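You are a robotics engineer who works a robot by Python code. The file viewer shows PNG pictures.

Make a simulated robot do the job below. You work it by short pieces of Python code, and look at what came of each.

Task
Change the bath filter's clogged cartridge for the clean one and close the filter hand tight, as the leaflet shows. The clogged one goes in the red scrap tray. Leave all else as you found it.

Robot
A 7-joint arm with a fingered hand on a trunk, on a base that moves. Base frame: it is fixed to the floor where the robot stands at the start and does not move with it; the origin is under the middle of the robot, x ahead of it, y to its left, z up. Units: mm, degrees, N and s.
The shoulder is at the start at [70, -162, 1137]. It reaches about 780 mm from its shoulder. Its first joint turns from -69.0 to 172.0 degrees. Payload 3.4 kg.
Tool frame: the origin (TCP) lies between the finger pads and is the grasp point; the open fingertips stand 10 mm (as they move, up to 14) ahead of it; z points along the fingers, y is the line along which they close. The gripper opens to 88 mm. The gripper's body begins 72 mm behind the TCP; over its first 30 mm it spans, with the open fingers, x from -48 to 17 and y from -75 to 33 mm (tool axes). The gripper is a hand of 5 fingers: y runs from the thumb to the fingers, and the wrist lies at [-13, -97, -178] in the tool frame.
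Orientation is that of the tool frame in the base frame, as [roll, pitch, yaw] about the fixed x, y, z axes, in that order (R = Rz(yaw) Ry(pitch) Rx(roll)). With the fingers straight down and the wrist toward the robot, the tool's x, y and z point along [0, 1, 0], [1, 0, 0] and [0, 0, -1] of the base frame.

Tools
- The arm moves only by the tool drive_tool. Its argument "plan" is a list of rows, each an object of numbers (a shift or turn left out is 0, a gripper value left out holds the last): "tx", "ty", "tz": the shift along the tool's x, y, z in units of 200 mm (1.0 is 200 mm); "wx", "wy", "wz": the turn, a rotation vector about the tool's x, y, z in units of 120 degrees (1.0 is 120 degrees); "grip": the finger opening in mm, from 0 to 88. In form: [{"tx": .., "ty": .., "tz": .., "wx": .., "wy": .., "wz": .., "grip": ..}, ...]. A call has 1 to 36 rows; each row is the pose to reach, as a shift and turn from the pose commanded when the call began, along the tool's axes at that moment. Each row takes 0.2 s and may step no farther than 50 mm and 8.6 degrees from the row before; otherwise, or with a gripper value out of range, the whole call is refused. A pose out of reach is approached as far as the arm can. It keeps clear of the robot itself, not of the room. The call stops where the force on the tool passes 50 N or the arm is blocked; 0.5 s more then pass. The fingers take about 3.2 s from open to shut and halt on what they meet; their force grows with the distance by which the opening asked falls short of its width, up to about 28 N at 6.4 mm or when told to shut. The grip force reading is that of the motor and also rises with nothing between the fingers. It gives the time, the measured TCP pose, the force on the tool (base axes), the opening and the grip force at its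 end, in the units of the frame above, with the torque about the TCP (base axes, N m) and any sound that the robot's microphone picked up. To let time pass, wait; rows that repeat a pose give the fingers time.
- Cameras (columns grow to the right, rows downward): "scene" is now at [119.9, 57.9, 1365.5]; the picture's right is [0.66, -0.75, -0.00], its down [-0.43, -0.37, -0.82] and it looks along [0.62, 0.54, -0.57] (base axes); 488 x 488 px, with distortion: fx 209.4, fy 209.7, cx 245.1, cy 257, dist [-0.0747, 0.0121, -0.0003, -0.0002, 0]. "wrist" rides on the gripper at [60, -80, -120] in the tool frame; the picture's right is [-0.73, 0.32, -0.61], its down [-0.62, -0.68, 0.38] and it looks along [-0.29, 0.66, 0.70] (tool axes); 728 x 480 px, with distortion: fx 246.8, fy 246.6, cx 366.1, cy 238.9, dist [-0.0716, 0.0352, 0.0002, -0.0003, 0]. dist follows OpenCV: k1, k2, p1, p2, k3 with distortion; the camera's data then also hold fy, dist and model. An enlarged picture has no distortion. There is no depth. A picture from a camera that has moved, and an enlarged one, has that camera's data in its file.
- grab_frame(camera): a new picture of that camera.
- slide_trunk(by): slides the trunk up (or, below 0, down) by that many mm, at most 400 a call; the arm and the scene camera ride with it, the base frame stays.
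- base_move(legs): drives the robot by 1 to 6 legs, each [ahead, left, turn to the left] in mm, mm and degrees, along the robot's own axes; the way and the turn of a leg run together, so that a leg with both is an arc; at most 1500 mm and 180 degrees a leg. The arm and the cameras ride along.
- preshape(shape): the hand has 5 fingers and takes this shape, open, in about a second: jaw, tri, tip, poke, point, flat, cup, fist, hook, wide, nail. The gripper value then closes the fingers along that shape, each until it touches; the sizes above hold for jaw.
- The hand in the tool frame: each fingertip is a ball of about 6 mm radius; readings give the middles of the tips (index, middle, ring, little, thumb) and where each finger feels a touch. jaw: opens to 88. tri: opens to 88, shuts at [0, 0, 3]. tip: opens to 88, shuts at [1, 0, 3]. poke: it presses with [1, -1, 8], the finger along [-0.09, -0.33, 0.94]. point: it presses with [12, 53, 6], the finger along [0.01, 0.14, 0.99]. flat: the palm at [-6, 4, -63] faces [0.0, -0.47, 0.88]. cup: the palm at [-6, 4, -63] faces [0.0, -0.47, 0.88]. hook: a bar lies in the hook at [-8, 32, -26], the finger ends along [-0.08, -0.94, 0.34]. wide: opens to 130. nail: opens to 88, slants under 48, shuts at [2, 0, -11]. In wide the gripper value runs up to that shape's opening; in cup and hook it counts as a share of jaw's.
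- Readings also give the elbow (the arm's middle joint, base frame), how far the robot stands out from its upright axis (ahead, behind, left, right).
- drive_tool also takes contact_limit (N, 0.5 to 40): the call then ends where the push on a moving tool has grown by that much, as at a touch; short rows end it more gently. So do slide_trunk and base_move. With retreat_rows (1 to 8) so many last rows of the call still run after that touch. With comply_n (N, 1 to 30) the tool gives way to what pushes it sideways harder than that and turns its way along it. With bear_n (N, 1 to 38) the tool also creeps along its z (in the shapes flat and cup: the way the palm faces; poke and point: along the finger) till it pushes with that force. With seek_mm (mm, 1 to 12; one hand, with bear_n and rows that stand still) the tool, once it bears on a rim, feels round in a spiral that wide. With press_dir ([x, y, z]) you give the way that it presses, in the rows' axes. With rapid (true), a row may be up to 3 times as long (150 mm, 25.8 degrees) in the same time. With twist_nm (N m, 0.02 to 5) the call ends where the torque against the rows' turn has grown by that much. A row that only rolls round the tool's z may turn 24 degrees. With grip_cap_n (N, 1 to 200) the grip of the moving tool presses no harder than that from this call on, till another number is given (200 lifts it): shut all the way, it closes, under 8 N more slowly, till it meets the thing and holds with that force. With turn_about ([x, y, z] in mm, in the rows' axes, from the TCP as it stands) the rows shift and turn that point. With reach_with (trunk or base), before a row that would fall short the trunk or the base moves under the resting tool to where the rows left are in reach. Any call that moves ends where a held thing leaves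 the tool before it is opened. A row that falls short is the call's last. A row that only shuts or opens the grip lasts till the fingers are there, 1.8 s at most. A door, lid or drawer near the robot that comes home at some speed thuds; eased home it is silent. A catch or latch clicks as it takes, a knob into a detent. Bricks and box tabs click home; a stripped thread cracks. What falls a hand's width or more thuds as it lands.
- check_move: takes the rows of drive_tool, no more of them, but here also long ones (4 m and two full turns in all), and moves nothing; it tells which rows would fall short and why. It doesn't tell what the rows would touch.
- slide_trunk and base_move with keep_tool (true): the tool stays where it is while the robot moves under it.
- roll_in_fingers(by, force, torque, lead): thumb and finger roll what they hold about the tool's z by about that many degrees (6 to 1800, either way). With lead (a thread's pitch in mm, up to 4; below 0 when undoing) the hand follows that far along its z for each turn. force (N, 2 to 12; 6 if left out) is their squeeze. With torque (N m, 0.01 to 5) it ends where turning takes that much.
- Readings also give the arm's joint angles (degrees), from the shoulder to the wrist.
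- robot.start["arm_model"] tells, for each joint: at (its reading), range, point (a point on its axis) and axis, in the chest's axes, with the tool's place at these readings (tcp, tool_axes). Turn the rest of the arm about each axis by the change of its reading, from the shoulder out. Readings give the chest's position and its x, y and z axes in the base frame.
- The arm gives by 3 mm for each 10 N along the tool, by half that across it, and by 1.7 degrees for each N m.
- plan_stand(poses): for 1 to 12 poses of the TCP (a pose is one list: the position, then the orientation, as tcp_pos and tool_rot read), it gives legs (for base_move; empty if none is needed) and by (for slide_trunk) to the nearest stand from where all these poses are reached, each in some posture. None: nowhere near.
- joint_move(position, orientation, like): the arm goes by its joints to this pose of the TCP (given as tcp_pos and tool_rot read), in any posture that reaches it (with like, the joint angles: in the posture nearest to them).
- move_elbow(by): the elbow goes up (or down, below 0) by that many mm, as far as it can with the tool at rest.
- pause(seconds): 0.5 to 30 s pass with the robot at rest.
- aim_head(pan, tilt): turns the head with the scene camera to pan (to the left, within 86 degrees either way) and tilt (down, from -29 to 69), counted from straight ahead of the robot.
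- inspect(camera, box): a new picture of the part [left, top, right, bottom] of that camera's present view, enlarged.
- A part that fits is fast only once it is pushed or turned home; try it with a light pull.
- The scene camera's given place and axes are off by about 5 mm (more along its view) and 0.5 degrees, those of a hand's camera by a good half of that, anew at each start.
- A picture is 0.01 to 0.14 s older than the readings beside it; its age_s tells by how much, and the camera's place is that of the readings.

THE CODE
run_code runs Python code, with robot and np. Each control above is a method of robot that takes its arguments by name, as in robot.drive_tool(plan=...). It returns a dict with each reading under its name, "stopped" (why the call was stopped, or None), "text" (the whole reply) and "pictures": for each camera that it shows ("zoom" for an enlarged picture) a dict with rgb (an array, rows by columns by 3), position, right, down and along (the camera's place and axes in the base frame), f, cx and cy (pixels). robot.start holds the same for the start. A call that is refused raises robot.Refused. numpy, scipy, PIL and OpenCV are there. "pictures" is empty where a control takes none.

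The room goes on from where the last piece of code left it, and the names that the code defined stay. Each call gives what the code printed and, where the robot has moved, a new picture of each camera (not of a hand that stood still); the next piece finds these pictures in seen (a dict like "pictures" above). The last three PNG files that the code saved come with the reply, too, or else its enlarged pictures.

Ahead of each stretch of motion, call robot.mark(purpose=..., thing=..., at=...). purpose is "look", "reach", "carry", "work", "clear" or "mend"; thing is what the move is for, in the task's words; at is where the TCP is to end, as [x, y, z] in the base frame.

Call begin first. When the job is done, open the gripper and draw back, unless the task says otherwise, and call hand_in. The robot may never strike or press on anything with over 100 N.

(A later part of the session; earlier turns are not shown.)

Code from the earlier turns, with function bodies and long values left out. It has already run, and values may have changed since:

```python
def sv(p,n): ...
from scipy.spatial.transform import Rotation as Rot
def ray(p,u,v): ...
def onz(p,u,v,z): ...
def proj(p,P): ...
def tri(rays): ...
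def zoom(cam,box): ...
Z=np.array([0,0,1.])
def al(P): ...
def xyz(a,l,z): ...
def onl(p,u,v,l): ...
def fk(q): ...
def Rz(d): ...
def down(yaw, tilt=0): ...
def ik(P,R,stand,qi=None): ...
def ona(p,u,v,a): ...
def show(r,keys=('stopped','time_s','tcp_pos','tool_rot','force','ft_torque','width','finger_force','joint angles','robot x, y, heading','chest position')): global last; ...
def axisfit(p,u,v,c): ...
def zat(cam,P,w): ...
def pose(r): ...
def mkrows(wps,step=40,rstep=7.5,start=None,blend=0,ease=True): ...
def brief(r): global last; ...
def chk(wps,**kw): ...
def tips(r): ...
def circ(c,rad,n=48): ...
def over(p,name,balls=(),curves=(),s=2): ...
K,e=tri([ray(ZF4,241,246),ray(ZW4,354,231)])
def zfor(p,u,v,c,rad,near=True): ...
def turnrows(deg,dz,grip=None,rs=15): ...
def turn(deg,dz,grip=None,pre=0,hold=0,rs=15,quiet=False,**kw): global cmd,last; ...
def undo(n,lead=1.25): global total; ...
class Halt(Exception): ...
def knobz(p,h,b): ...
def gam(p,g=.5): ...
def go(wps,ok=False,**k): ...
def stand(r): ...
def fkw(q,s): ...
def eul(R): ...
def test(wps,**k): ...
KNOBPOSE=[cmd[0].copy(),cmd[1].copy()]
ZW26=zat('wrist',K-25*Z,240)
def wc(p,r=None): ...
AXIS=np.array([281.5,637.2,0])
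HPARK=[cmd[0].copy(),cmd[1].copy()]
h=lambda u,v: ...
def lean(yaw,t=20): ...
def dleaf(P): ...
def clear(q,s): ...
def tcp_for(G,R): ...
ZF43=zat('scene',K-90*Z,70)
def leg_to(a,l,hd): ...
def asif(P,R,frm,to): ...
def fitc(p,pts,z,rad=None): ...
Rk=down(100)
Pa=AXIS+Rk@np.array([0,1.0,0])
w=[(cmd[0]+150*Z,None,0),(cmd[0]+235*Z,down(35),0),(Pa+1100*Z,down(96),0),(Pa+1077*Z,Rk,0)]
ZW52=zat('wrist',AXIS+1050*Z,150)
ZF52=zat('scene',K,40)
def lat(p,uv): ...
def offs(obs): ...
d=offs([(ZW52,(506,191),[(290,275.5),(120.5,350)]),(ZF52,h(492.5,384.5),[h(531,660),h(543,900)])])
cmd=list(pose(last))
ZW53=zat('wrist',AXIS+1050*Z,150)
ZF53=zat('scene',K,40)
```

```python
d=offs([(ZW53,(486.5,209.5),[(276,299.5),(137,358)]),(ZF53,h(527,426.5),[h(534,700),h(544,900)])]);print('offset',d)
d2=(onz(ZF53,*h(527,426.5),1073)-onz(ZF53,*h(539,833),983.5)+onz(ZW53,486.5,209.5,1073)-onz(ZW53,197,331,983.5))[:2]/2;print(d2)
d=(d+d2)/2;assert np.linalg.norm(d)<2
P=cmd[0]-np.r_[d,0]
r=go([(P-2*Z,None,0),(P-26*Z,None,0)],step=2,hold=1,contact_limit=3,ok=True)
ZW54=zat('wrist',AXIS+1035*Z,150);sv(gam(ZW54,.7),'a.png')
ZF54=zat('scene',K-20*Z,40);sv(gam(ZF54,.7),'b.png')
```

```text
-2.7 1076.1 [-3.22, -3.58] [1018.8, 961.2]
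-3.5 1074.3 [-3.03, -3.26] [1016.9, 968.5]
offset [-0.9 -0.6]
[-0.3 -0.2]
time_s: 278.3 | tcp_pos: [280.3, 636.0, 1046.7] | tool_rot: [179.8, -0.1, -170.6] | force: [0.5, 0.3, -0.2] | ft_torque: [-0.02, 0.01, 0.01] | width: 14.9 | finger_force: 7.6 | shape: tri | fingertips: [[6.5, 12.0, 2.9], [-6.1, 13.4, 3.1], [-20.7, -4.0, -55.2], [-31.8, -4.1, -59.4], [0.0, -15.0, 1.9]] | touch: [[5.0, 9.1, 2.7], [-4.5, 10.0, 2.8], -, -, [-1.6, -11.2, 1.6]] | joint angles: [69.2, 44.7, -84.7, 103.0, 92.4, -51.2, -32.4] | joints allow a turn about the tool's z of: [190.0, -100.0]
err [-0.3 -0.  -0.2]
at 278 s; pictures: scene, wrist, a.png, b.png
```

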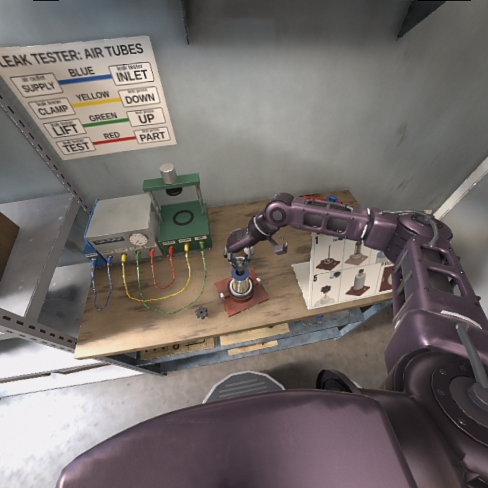

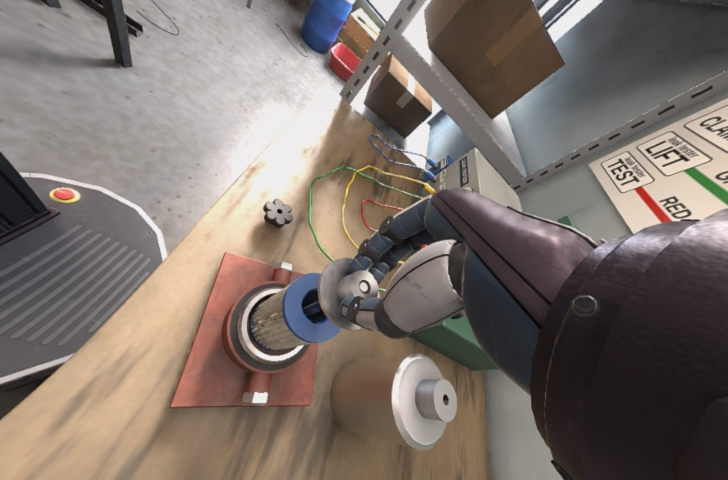

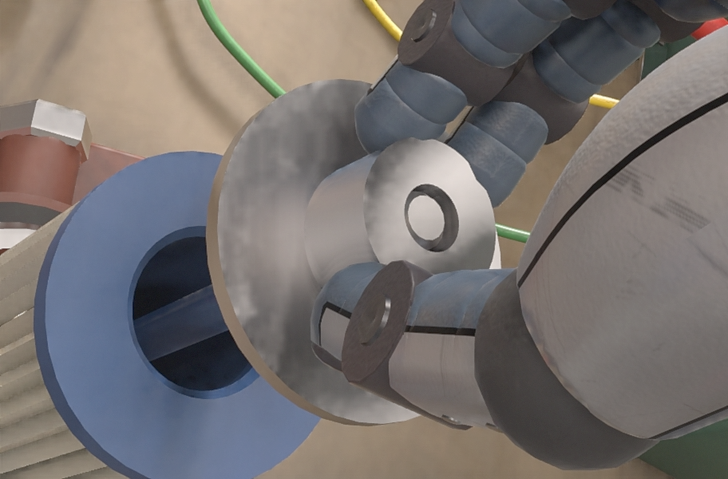

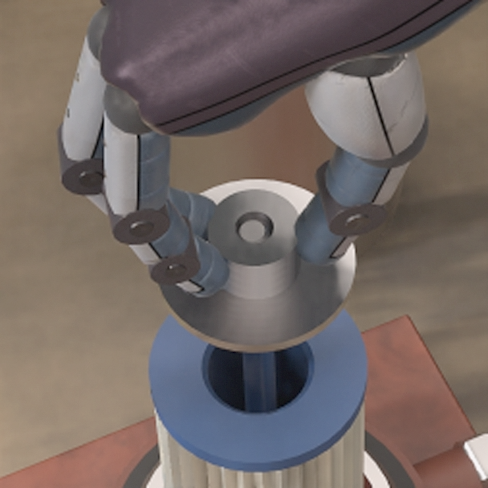

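```python
P=cmd[0].copy()
r=go([(np.r_[P[:2],1010],None,0)],step=5,contact_limit=4)
r=go([(np.r_[P[:2],994],None,0)],step=2,contact_limit=3.5,ok=True)
ZW55=zat('wrist',AXIS+1000*Z,200);sv(gam(ZW55,.7),'a.png')
ZF55=zat('scene',K-55*Z,50);sv(gam(ZF55,.7),'b.png')
```

```text
time_s: 280.6 | tcp_pos: [280.7, 636.3, 1010.3] | tool_rot: [179.8, -0.1, -170.6] | force: [0.5, 0.4, -0.1] | ft_torque: [0.0, 0.05, 0.01] | width: 14.7 | finger_force: 9.6 | shape: tri | fingertips: [[7.7, 11.8, 3.3], [-7.2, 13.5, 3.0], [-20.7, -4.0, -55.2], [-31.8, -4.1, -59.4], [1.3, -15.3, 1.9]] | touch: [[6.0, 8.9, 4.1], [-5.4, 10.5, 3.2], -, -, [0.1, -11.3, 2.3]] | joint angles: [65.0, 43.3, -85.5, 99.3, 90.8, -48.2, -35.7] | joints allow a turn about the tool's z of: [80.0, -130.0]
err [0.1 0.3 0.3]
time_s: 282.8 | tcp_pos: [280.7, 637.3, 999.8] | tool_rot: [179.8, 0.0, -170.6] | force: [-0.9, 0.3, 0.9] | ft_torque: [0.02, -0.03, 0.03] | width: 15.2 | finger_force: 12.7 | shape: tri | fingertips: [[7.3, 11.0, 3.1], [-7.4, 12.3, 3.4], [-20.7, -4.0, -55.2], [-31.8, -4.1, -59.4], [0.1, -14.4, 2.4]] | touch: [[6.4, 9.0, 3.0], [-6.3, 10.0, 2.3], -, -, [-1.3, -9.9, 1.7]] | joint angles: [63.8, 42.6, -85.6, 98.0, 90.4, -47.5, -36.7] | joints allow a turn about the tool's z of: [80.0, -130.0] | stopped in row 9: the force on the tool changed by as much as was asked; the commanded pose now lies on the row's line, as far along as the tool got
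resync; stopped: stopped in row 9: the force on the tool changed by as much as was asked; the commanded pose now lies on the row's line, as far along as the tool got [0.1 1.3 5.8]
at 283 s; pictures: scene, wrist, a.png, b.png
```

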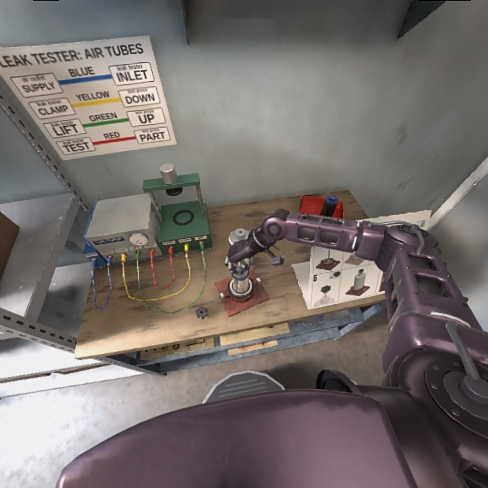

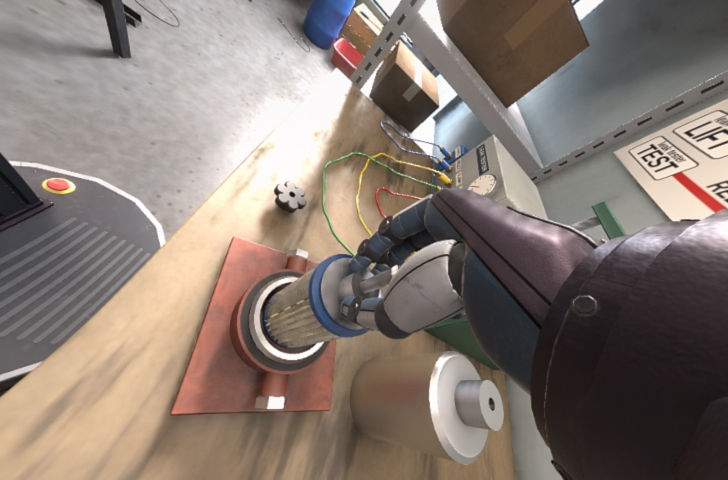

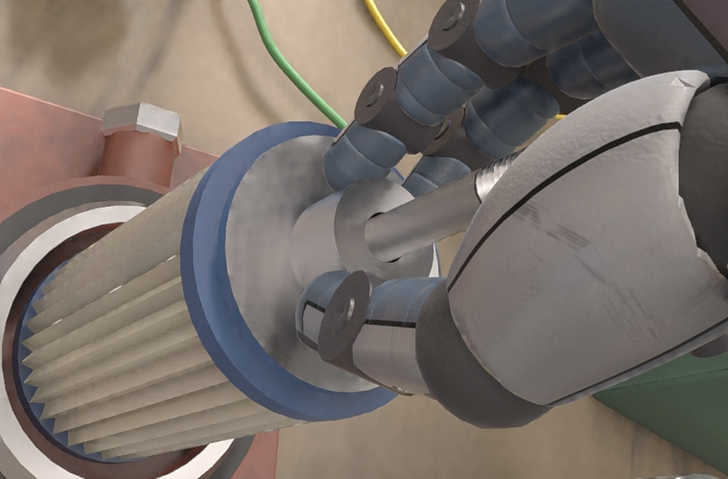

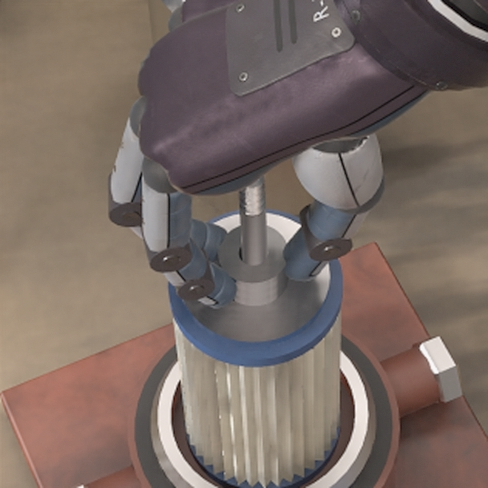

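```python
P=cmd[0].copy()
robot.mark(purpose='clear',thing='cartridge cap plate',at=list(P+80*Z))
r=go([(P+0.5*Z,None,42)])
robot.mark(purpose='reach',thing='filter housing',at=list(HPARK[0]))
r=go([(P+85*Z,None,52),(HPARK[0]+95*Z,down(68),56),(HPARK[0]+32*Z,down(66),56)],blend=18,step=28)
st=stand(r);print(clear(np.array(r['joint angles']),st),al(np.array(r['elbow'])))
ZF56=zat('scene',K-80*Z,50);over(ZF56,'a.png')
ZW56=zat('wrist',HPARK[0]+10*Z,240);sv(ZW56,'b.png')
```

```text
time_s: 284.3 | tcp_pos: [281.5, 635.1, 1001.0] | tool_rot: [179.8, 0.0, -170.6] | force: [-0.1, -1.0, -0.2] | ft_torque: [-0.01, 0.0, -0.04] | width: 42.3 | finger_force: 0.1 | shape: tri | fingertips: [[7.5, 27.7, 3.5], [-6.8, 26.9, 2.8], [-21.4, -7.2, -47.8], [-29.9, -7.3, -52.7], [-0.1, -28.0, 2.6]] | joint angles: [63.7, 42.8, -85.6, 98.2, 90.4, -47.5, -36.7] | joints allow a turn about the tool's z of: [80.0, -130.0]
err [ 0.8 -2.2  0.7]
time_s: 287.3 | tcp_pos: [441.7, 653.7, 1011.4] | tool_rot: [-179.8, -0.2, 156.4] | force: [0.1, 0.0, -0.7] | ft_torque: [0.01, -0.01, 0.0] | width: 53.6 | finger_force: 0.2 | shape: tri | fingertips: [[7.0, 32.7, 2.7], [-6.7, 32.9, 3.3], [-20.7, -6.3, -46.4], [-31.8, -7.0, -51.7], [-0.2, -33.9, 2.2]] | joint angles: [68.4, 29.0, -80.9, 63.9, 86.7, -45.3, -21.6] | joints allow a turn about the tool's z of: [130.0, -30.0]
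err [-0.1 -2.1 -1.1]
[163.5  87.  113.3 153.7] [ 331.2  299.6 1241.9]
at 287 s; pictures: scene, wrist, a.png, b.png
```

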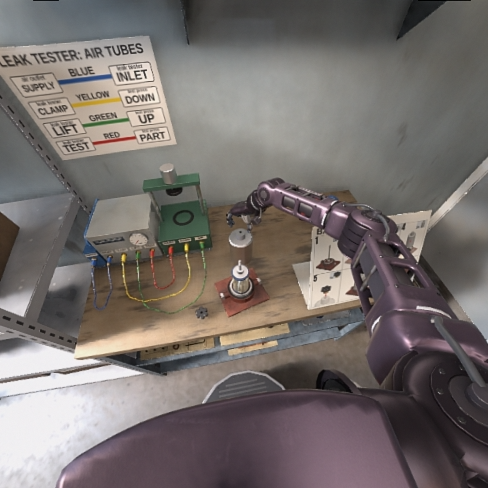

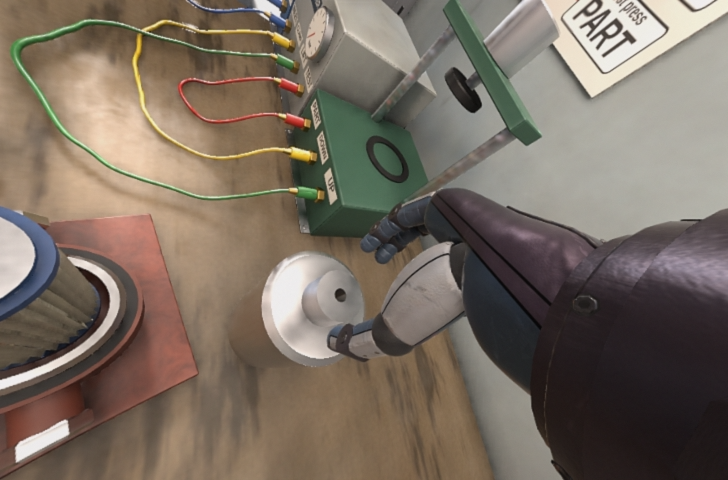

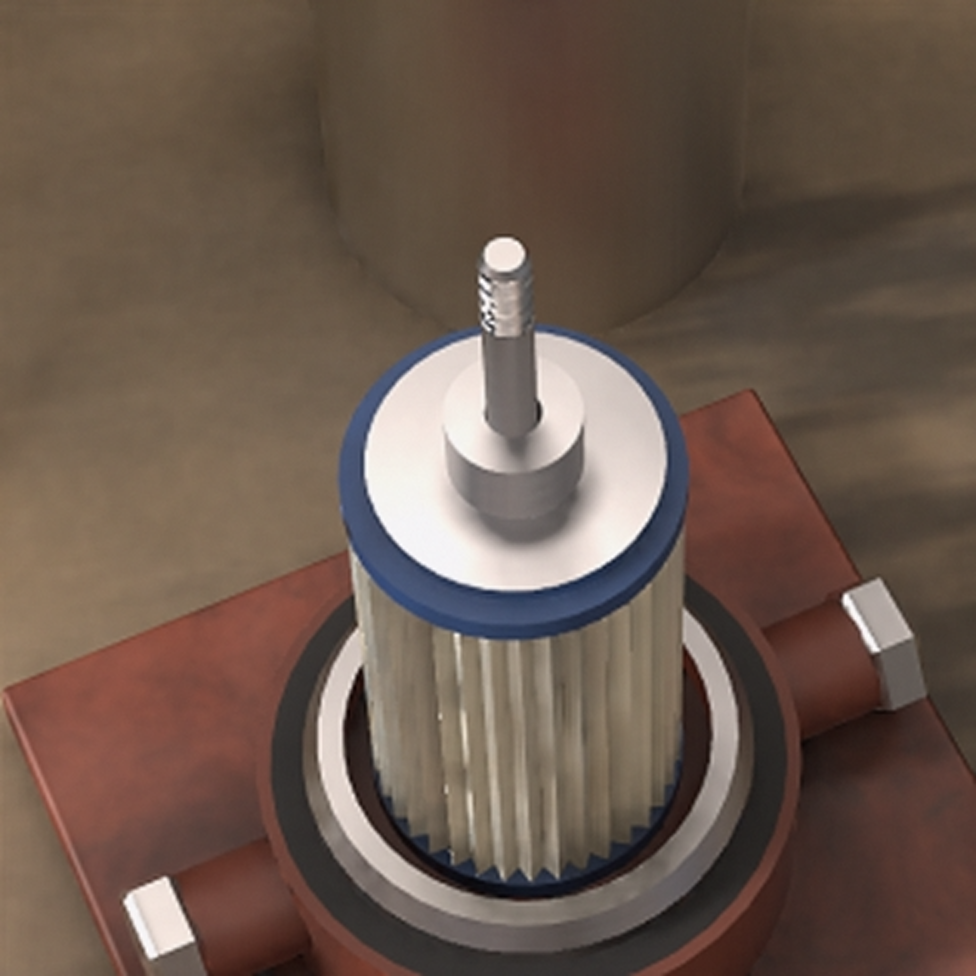

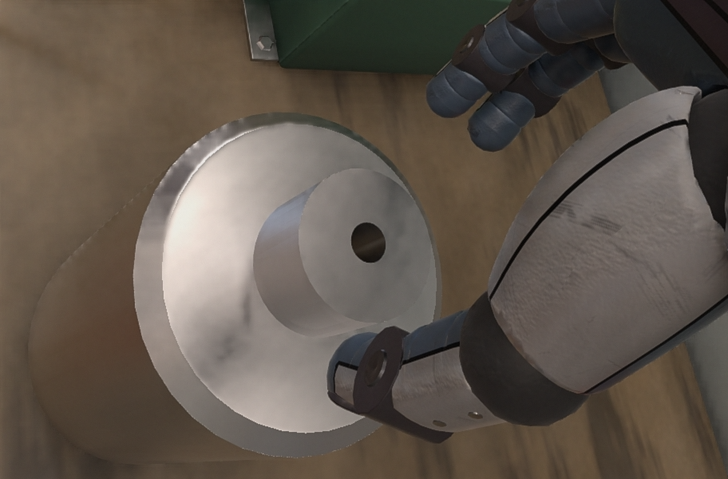

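```python
c=onz(wc(ZW56),368.5,243,990);print(c,HPARK[0]);cmd=list(pose(last));c[2]=0
r=go([(c+980.5*Z,down(66),50)],step=10,contact_limit=4)
r=go([(cmd[0],None,0)],hold=4,grip_cap_n=22)
assert all(r['touch'][i] is not None for i in (0,1,4)) and r['width']>18
ZW57=zat('wrist',cmd[0],240);r57=last
robot.mark(purpose='carry',thing='filter housing',at=[281,637,1024])
Rk=down(98);Pa=AXIS+np.array([-.8,-.5,0])+Rk@np.array([0,1.0,0])
r=go([(cmd[0]+12*Z,None,0)],step=6)
r=go([(np.r_[cmd[0][:2],1215],down(70),0),(Pa+1215*Z,Rk,0),(Pa+1200*Z,Rk,0)],blend=22,step=24,rstep=6)
ZF58=zat('scene',K+50*Z,90);over(ZF58,'a.png')
ZW58=zat('wrist',K+60*Z,260);over(ZW58,'b.png');r58=last
```

```text
[440.5 654.9 990. ] [441.8 655.8 980.5]
time_s: 289.1 | tcp_pos: [440.3, 655.9, 980.7] | tool_rot: [179.9, 0.4, 155.9] | force: [-0.6, -0.1, 0.2] | ft_torque: [-0.04, 0.02, -0.01] | width: 49.4 | finger_force: 0.1 | shape: tri | fingertips: [[6.6, 30.6, 3.5], [-7.4, 30.5, 3.0], [-20.7, -6.5, -46.4], [-31.8, -7.0, -51.7], [-0.1, -31.4, 1.5]] | joint angles: [66.1, 27.4, -82.6, 60.5, 87.4, -41.1, -23.8] | joints allow a turn about the tool's z of: [130.0, -30.0]
err [-0.2  1.   0.2]
time_s: 291.6 | tcp_pos: [440.5, 656.2, 980.8] | tool_rot: [179.9, 0.3, 155.7] | force: [1.8, -0.5, -1.1] | mean force: [0.26, 0.21, -0.06] | ft_torque: [0.01, 0.04, -0.03] | width: 27.4 | finger_force: 15.0 | shape: tri | fingertips: [[7.6, 18.9, 3.8], [-7.8, 18.1, 3.3], [-19.9, -6.5, -52.9], [-29.2, -5.6, -58.6], [-0.3, -23.9, 1.5]] | touch: [[7.9, 14.2, 3.2], [-7.0, 13.5, 2.4], -, -, [-0.3, -20.1, 1.4]] | joint angles: [66.1, 27.4, -82.7, 60.5, 87.3, -41.1, -23.7] | joints allow a turn about the tool's z of: [130.0, -30.0]
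err [0.  1.3 0.3]
time_s: 292.6 | tcp_pos: [441.0, 656.1, 992.0] | tool_rot: [179.9, 0.3, 155.7] | force: [1.0, 0.2, -3.2] | ft_torque: [-0.01, 0.0, 0.01] | width: 25.8 | finger_force: 22.1 | shape: tri | fingertips: [[7.1, 18.1, 3.3], [-7.8, 18.1, 3.3], [-21.8, -3.9, -54.7], [-31.0, -4.9, -59.0], [0.2, -23.0, 1.1]] | touch: [[6.1, 15.2, 2.9], [-6.9, 15.7, 3.3], -, -, [0.1, -18.5, 2.2]] | joint angles: [67.2, 28.4, -82.7, 62.9, 86.4, -42.1, -21.6] | joints allow a turn about the tool's z of: [130.0, -30.0]
err [ 0.5  1.2 -0.5]
time_s: 296.8 | tcp_pos: [279.4, 638.1, 1199.4] | tool_rot: [179.8, 0.5, -172.3] | force: [-0.2, -0.5, -3.0] | ft_torque: [-0.05, 0.01, 0.03] | width: 24.9 | finger_force: 22.6 | shape: tri | fingertips: [[7.0, 17.2, 3.1], [-6.2, 18.4, 3.1], [-21.8, -3.9, -54.7], [-31.0, -4.9, -59.0], [0.2, -23.0, 1.1]] | touch: [[5.6, 14.6, 3.0], [-4.4, 14.5, 3.4], -, -, [0.3, -20.4, 2.1]] | joint angles: [85.4, 45.6, -76.5, 108.6, 102.1, -65.5, -20.5] | joints allow a turn about the tool's z of: [180.0, -70.0]
err [-1.2  0.4 -0.6]
at 297 s; pictures: scene, wrist, a.png, b.png
```

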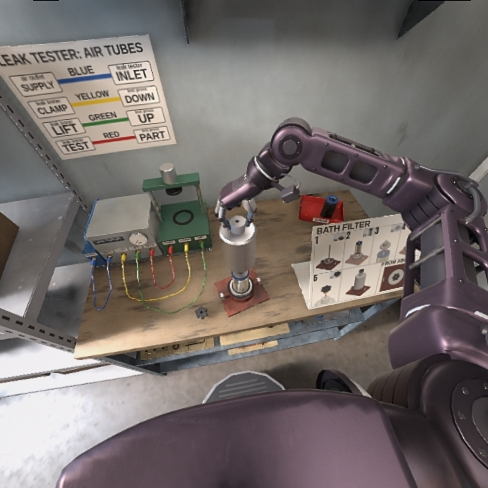

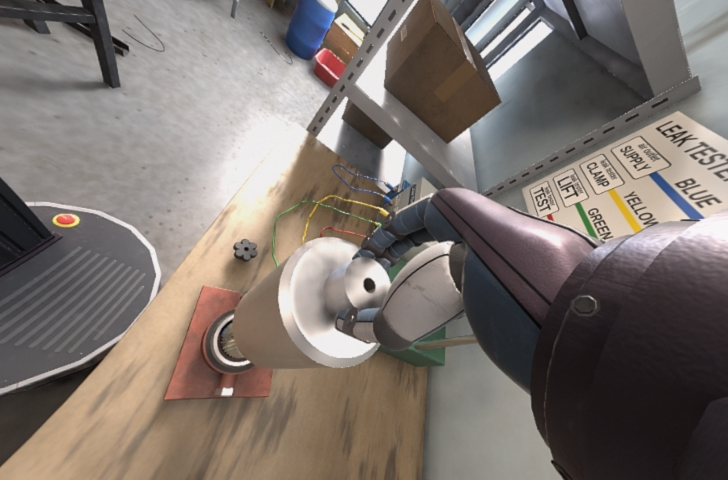

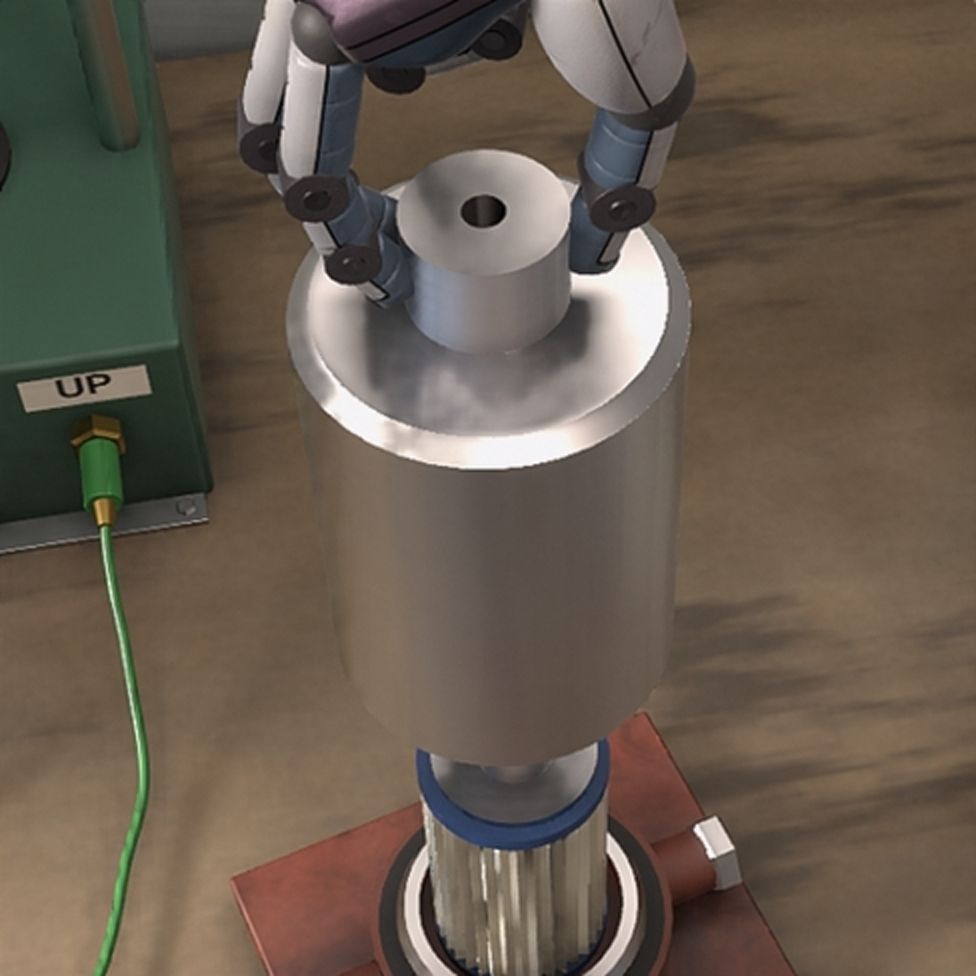

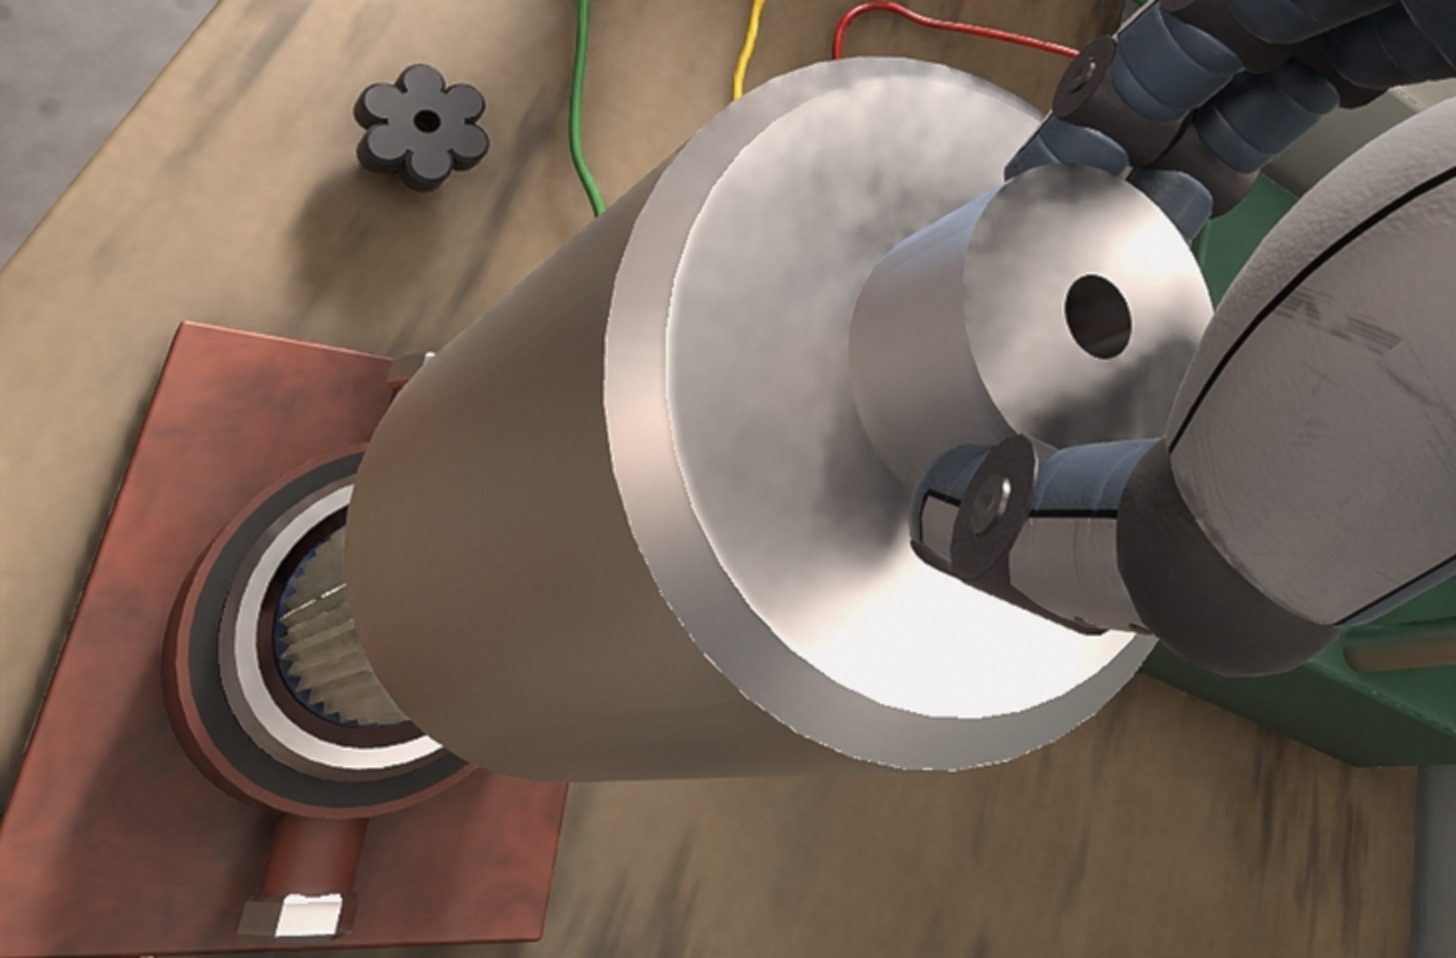

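```python
H=lambda pts:[h(*p) for p in pts]
zt=last['tcp_pos'][2]+9.5
print('scene top',onz(ZF58,*h(483.5,211),zt),'shoulder',fitc(ZF58,H([(287,325),(330,415),(410,461),(495,470),(580,455),(660,395),(691,310)]),zt-28),'bottom',fitc(ZF58,H([(340,660),(370,713),(420,749),(510,766),(600,743),(650,700)]),zt-151,44))
p=wc(ZW58)
print('wrist top',onz(p,*h(1098,316),zt),'shoulder',fitc(p,H([(880,57),(700,130),(604,370),(650,575),(780,720),(940,771),(1090,714)]),zt-28),'bottom',fitc(p,H([(400,393),(360,460),(346,540),(365,640),(440,743),(520,777)]),zt-151,44))
print('rod scene',onz(ZF56,*h(504.5,254.5),1046.5),'cart',fitc(ZF58,H([(416,762),(440,808),(515,840),(590,806),(609,755)]),984,27.3))
```

```text
scene top [ 277.8  634.9 1208.9] shoulder (array([275.5, 634.3,  43.1]), np.float64(0.3777420254934114)) bottom (array([279.8, 634.1]), np.float64(0.2964878157648698))
wrist top [ 278.4  636.8 1208.9] shoulder (array([277.9, 635.6,  42.8]), np.float64(0.1377129638150265)) bottom (array([279.5, 637.8]), np.float64(0.4327990510081392))
rod scene [ 282.5  634.1 1046.5] cart (array([283.4, 634.1]), np.float64(0.7044403585382177))
at 297 s; pictures: none, as the robot has not moved
```

```python
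cmd=list(pose(last));Rn=Rot.from_euler('y',0.5,degrees=True).as_matrix()@cmd[1];Pn=cmd[0]+np.array([3.0,-.2,0])
r=go([(Pn-15*Z,Rn,0),(np.r_[Pn[:2],1078],Rn,0)],step=16)
ZF59=zat('scene',K-70*Z,76);over(ZF59,'a.png')
ZW59=zat('wrist',K-60*Z,260);over(ZW59,'b.png');r59=last
```

```text
time_s: 299.1 | tcp_pos: [282.7, 640.0, 1078.0] | tool_rot: [179.8, -0.1, -172.4] | force: [0.0, 0.1, -4.0] | ft_torque: [0.02, -0.03, -0.03] | width: 24.9 | finger_force: 21.9 | shape: tri | fingertips: [[7.0, 17.2, 3.1], [-6.2, 18.4, 3.1], [-21.8, -3.9, -54.7], [-31.0, -4.9, -59.0], [0.2, -23.0, 1.1]] | touch: [[6.3, 14.8, 2.9], [-4.8, 14.9, 3.1], -, -, [0.3, -20.0, 1.9]] | joint angles: [70.8, 44.9, -81.0, 105.2, 91.9, -55.1, -27.4] | joints allow a turn about the tool's z of: [190.0, -90.0]
err [0.3 2.1 0. ]
at 299 s; pictures: scene, wrist, a.png, b.png
```

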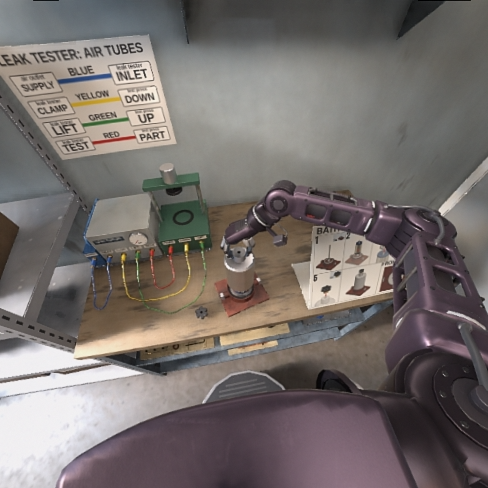

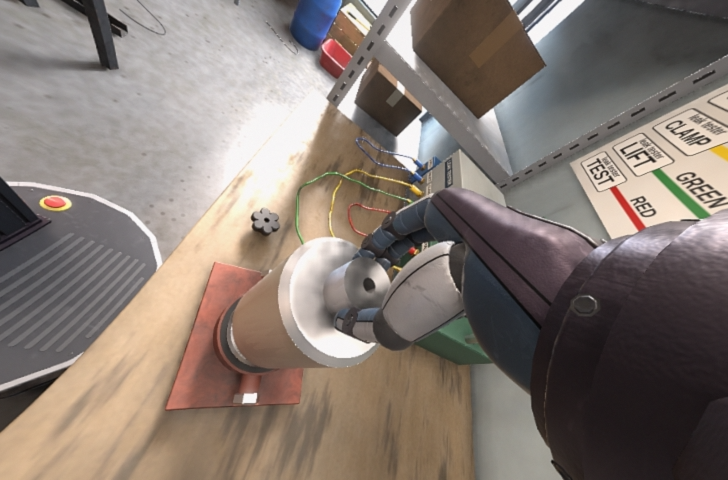

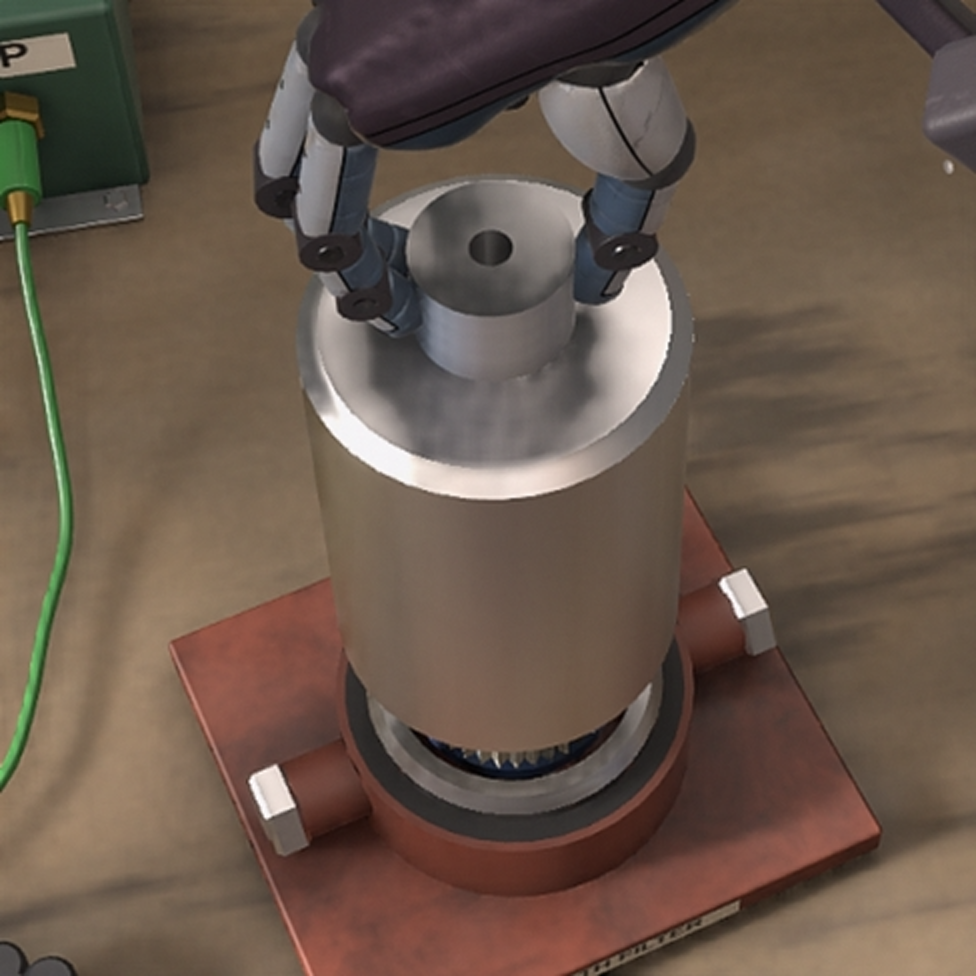

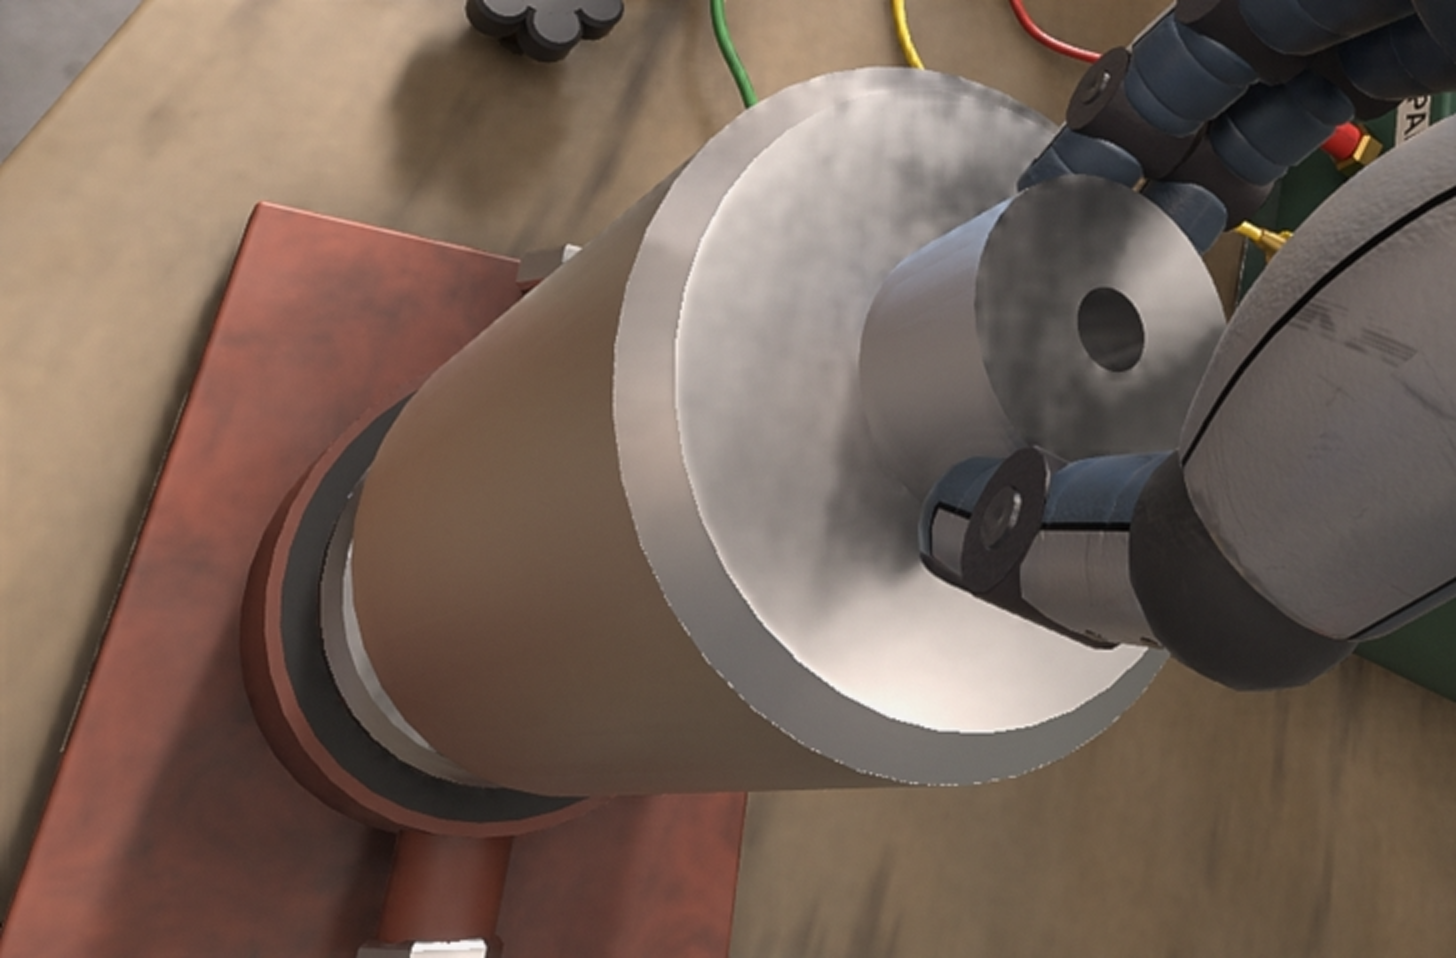

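```python
zt=last['tcp_pos'][2]+9.0
ref=onz(ZF43,246,147,1046.5)[:2]-(onz(ZF43,68,301,850)+onz(ZF43,452,408,850))[:2]/2
rod=(onz(ZF59,*h(169,643),850)+onz(ZF59,*h(881,829),850))[:2]/2+ref
print('scene rod',rod,'top',onz(ZF59,*h(490.5,247.5),zt),'bottom',fitc(ZF59,H([(345,645),(372,698),(430,738),(512,752),(590,731),(650,684)]),zt-150,44),'gasket',fitc(ZF59,H([(346,700),(372,772),(440,825),(520,840),(610,815),(670,752),(684,690)]),885))
p=wc(ZW59)
print('wrist top',onz(p,*h(1111,329),zt),'bottom',fitc(p,H([(415,393),(370,468),(352,555),(372,655),(436,747),(520,788)]),zt-150,44),'gasket',fitc(p,H([(400,400),(320,485),(281,615),(310,725),(380,798),(470,821),(580,800)]),885))
p=wc(ZW26,dict(tcp_pos=[0,0,0],tool_rot=[179.9,.3,159.9]))
print('ref wrist top',onz(p,374,232,1034.5),'gasket',fitc(p,[(60,247),(33,290),(22,345),(36,403),(75,443),(125,461)],885))
```

```text
scene rod [283.1 634.3] top [ 282.6  634.9 1087. ] bottom (array([282.2, 634.3]), np.float64(0.5964316359397088)) gasket (array([283.9, 633.3,  46.2]), np.float64(0.3017767455301552))
wrist top [ 282.4  637.6 1087. ] bottom (array([281.3, 638.5]), np.float64(0.2871359505303488)) gasket (array([282.8, 637.3,  46.3]), np.float64(0.3717037173734923))
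ref wrist top [ 281.   637.6 1034.5] gasket (array([282.3, 637.7,  46.2]), np.float64(0.21694580314494516))
at 299 s; pictures: none, as the robot has not moved
```

```python
cmd=list(pose(last));P=cmd[0]+np.array([-.2,-.5,0])
r=go([(P-4*Z,None,0),(np.r_[P[:2],1019],None,0)],step=2.5,contact_limit=6,ok=True)
ZF60=zat('scene',K-80*Z,76);over(ZF60,'a.png')
ZW60=zat('wrist',K-50*Z,260);sv(ZW60,'b.png')
```

```text
time_s: 304.5 | tcp_pos: [280.8, 637.1, 1025.6] | tool_rot: [179.8, -0.1, -172.4] | force: [-0.4, -0.6, -2.3] | ft_torque: [0.0, -0.02, 0.01] | width: 24.3 | finger_force: 21.9 | shape: tri | fingertips: [[7.4, 18.3, 2.7], [-6.8, 16.9, 3.3], [-21.8, -3.9, -54.7], [-31.0, -4.9, -59.0], [0.2, -23.0, 1.1]] | touch: [[5.9, 14.3, 2.1], [-5.8, 14.2, 3.5], -, -, [0.3, -19.7, 2.1]] | joint angles: [65.6, 43.7, -83.7, 101.3, 89.2, -49.8, -31.4] | joints allow a turn about the tool's z of: [80.0, -100.0] | stopped in row 25: the force on the tool changed by as much as was asked; the commanded pose now lies on the row's line, as far along as the tool got
resync; stopped: stopped in row 25: the force on the tool changed by as much as was asked; the commanded pose now lies on the row's line, as far along as the tool got [-1.7 -2.4  6.6]
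at 305 s; pictures: scene, wrist, a.png, b.png
```

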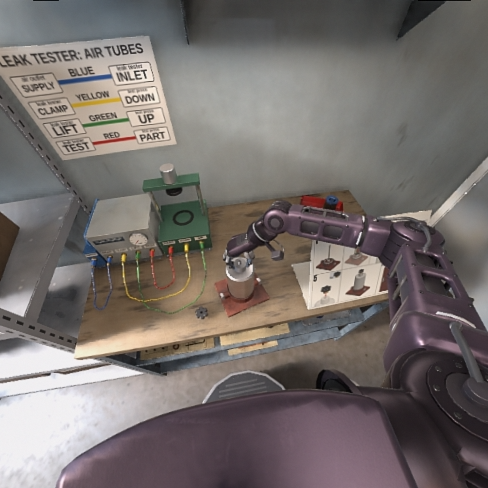

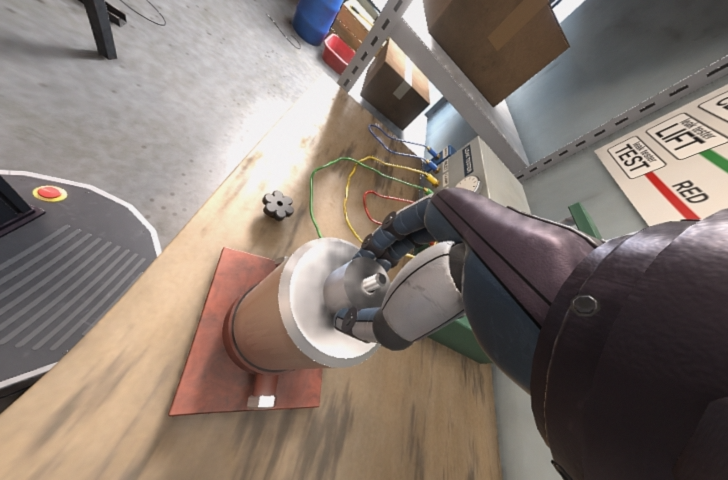

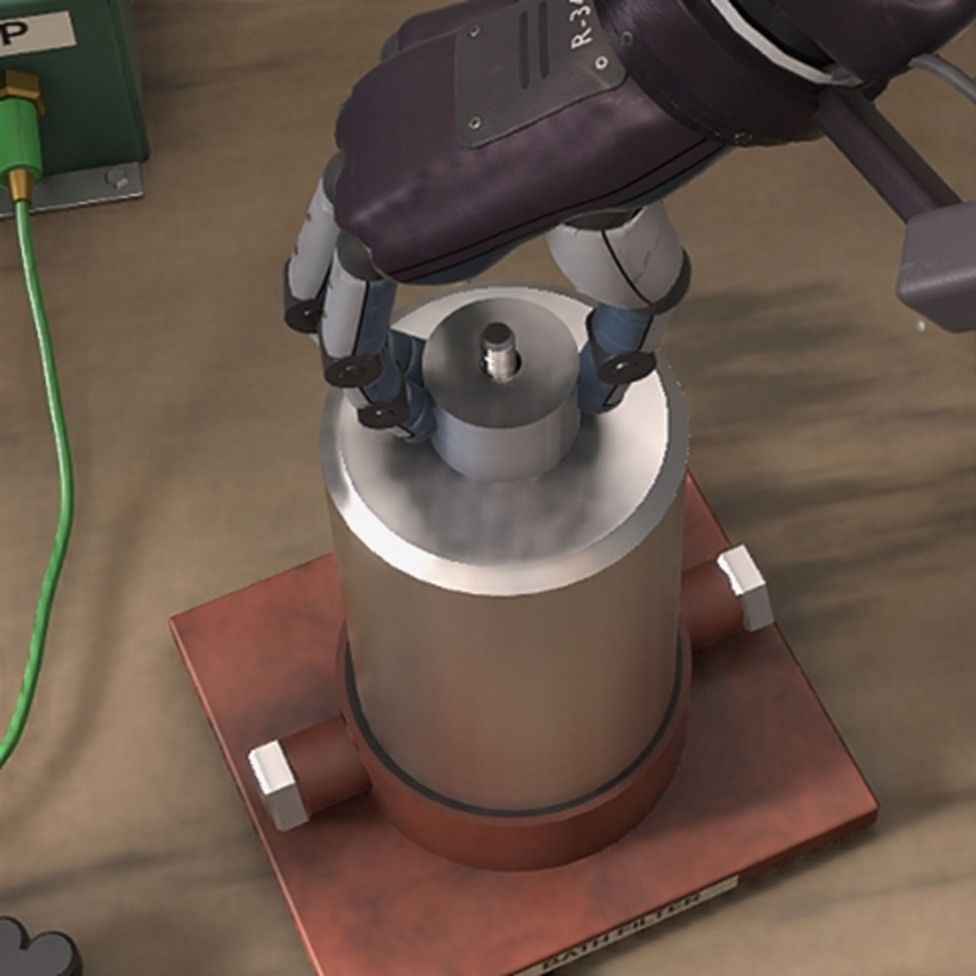

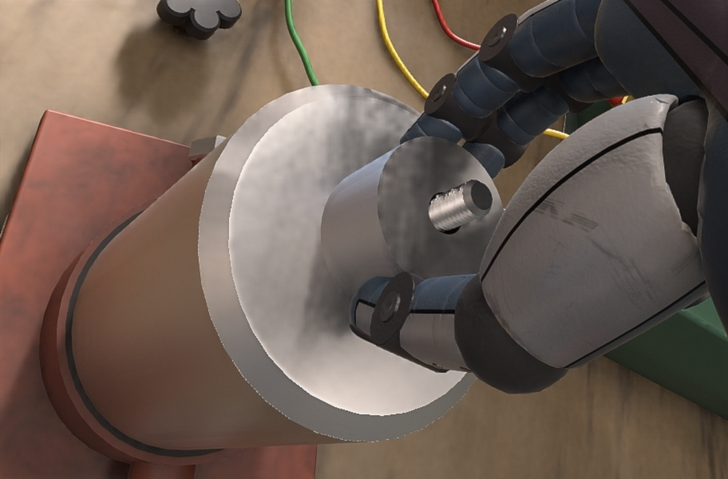

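```python
c=onz(wc(ZW60),478,194,1046.5);print(c,axisfit(wc(ZW60),445,213,c))
P=cmd[0].copy()
robot.mark(purpose='clear',thing='filter housing',at=list(P+55*Z))
r=go([(P,None,52)])
r=go([(P+55*Z,down(94),60)],step=25)
robot.mark(purpose='reach',thing='bath filter knob',at=list(KNOBPOSE[0]))
r=robot.preshape(shape='tip');brief(r);cmd=list(pose(r))
Pk=KNOBPOSE[0]
w=[(Pk+220*Z,down(56),58),(Pk+130*Z,down(48),56),(Pk+28*Z,down(48),56)]
print(test(w+[(Pk,None,0),(Pk+150*Z,None,0),(Pk+235*Z,down(55),0),(AXIS+1100*Z,down(98),0),(AXIS+1060*Z,down(100),0)],blend=25))
r=go(w,blend=25,step=34)
ZW61=zat('wrist',Pk,160);sv(gam(ZW61,.7),'a.png')
ZF61=zat('scene',K-25*Z,50);sv(ZF61,'c.png')
```

```text
[ 282.   638.2 1046.5] (np.float64(1.0), np.float64(1034.6))
time_s: 306.0 | tcp_pos: [280.8, 637.2, 1025.1] | tool_rot: [179.7, -0.1, -172.5] | force: [0.0, 0.0, 0.2] | mean force: [0.15, -0.07, -0.31] | ft_torque: [0.02, 0.01, 0.04] | width: 51.7 | finger_force: 0.1 | shape: tri | fingertips: [[6.5, 32.4, 2.8], [-6.8, 32.2, 2.8], [-21.2, -5.7, -47.0], [-30.7, -6.1, -53.7], [1.0, -33.1, 2.0]] | joint angles: [65.5, 43.6, -83.7, 101.2, 89.2, -49.8, -31.5] | joints allow a turn about the tool's z of: [80.0, -100.0]
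err [ 0.   0.1 -0.5]
time_s: 307.2 | tcp_pos: [281.5, 638.0, 1080.7] | tool_rot: [-180.0, -0.1, -175.5] | force: [0.4, -0.3, -1.1] | ft_torque: [0.0, -0.01, -0.04] | width: 58.2 | finger_force: 0.1 | shape: tri | fingertips: [[7.4, 35.3, 3.2], [-7.1, 36.5, 2.7], [-20.6, -4.9, -46.0], [-30.6, -7.2, -52.3], [0.2, -37.1, 2.5]] | joint angles: [70.8, 45.8, -81.0, 107.0, 89.1, -54.4, -22.4] | joints allow a turn about the tool's z of: [190.0, -100.0]
err [0.7 0.9 0.1]
time_s: 308.1 | tcp_pos: [281.6, 637.9, 1080.2] | tool_rot: [-180.0, -0.2, -175.5] | force: [-0.8, 0.4, 0.3] | ft_torque: [0.02, 0.0, 0.01] | width: 85.7 | finger_force: 0.0 | shape: tip | fingertips: [[-0.6, 48.1, 2.0], [-7.1, -2.2, -38.4], [-20.6, -4.9, -46.0], [-30.6, -7.2, -52.3], [0.3, -50.3, 1.8]] | joint angles: [70.7, 45.8, -81.0, 106.9, 89.2, -54.4, -22.5]
(25, 'every row is in reach')
time_s: 311.0 | tcp_pos: [184.5, 763.1, 888.2] | tool_rot: [-179.7, 0.3, 138.0] | force: [-0.1, 0.6, 0.2] | ft_torque: [0.0, -0.02, 0.02] | width: 57.6 | finger_force: 0.0 | shape: tip | fingertips: [[0.2, 33.7, 3.8], [-6.7, -2.6, -39.9], [-21.8, -6.1, -47.5], [-30.6, -7.2, -52.3], [-0.1, -35.4, 2.7]] | joint angles: [54.7, 14.6, -106.0, 97.6, 13.3, -60.3, 77.4] | joints allow a turn about the tool's z of: [90.0, -60.0]
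err [ 2.1  0.9 -1.1]
at 311 s; pictures: scene, wrist, a.png, c.png
```

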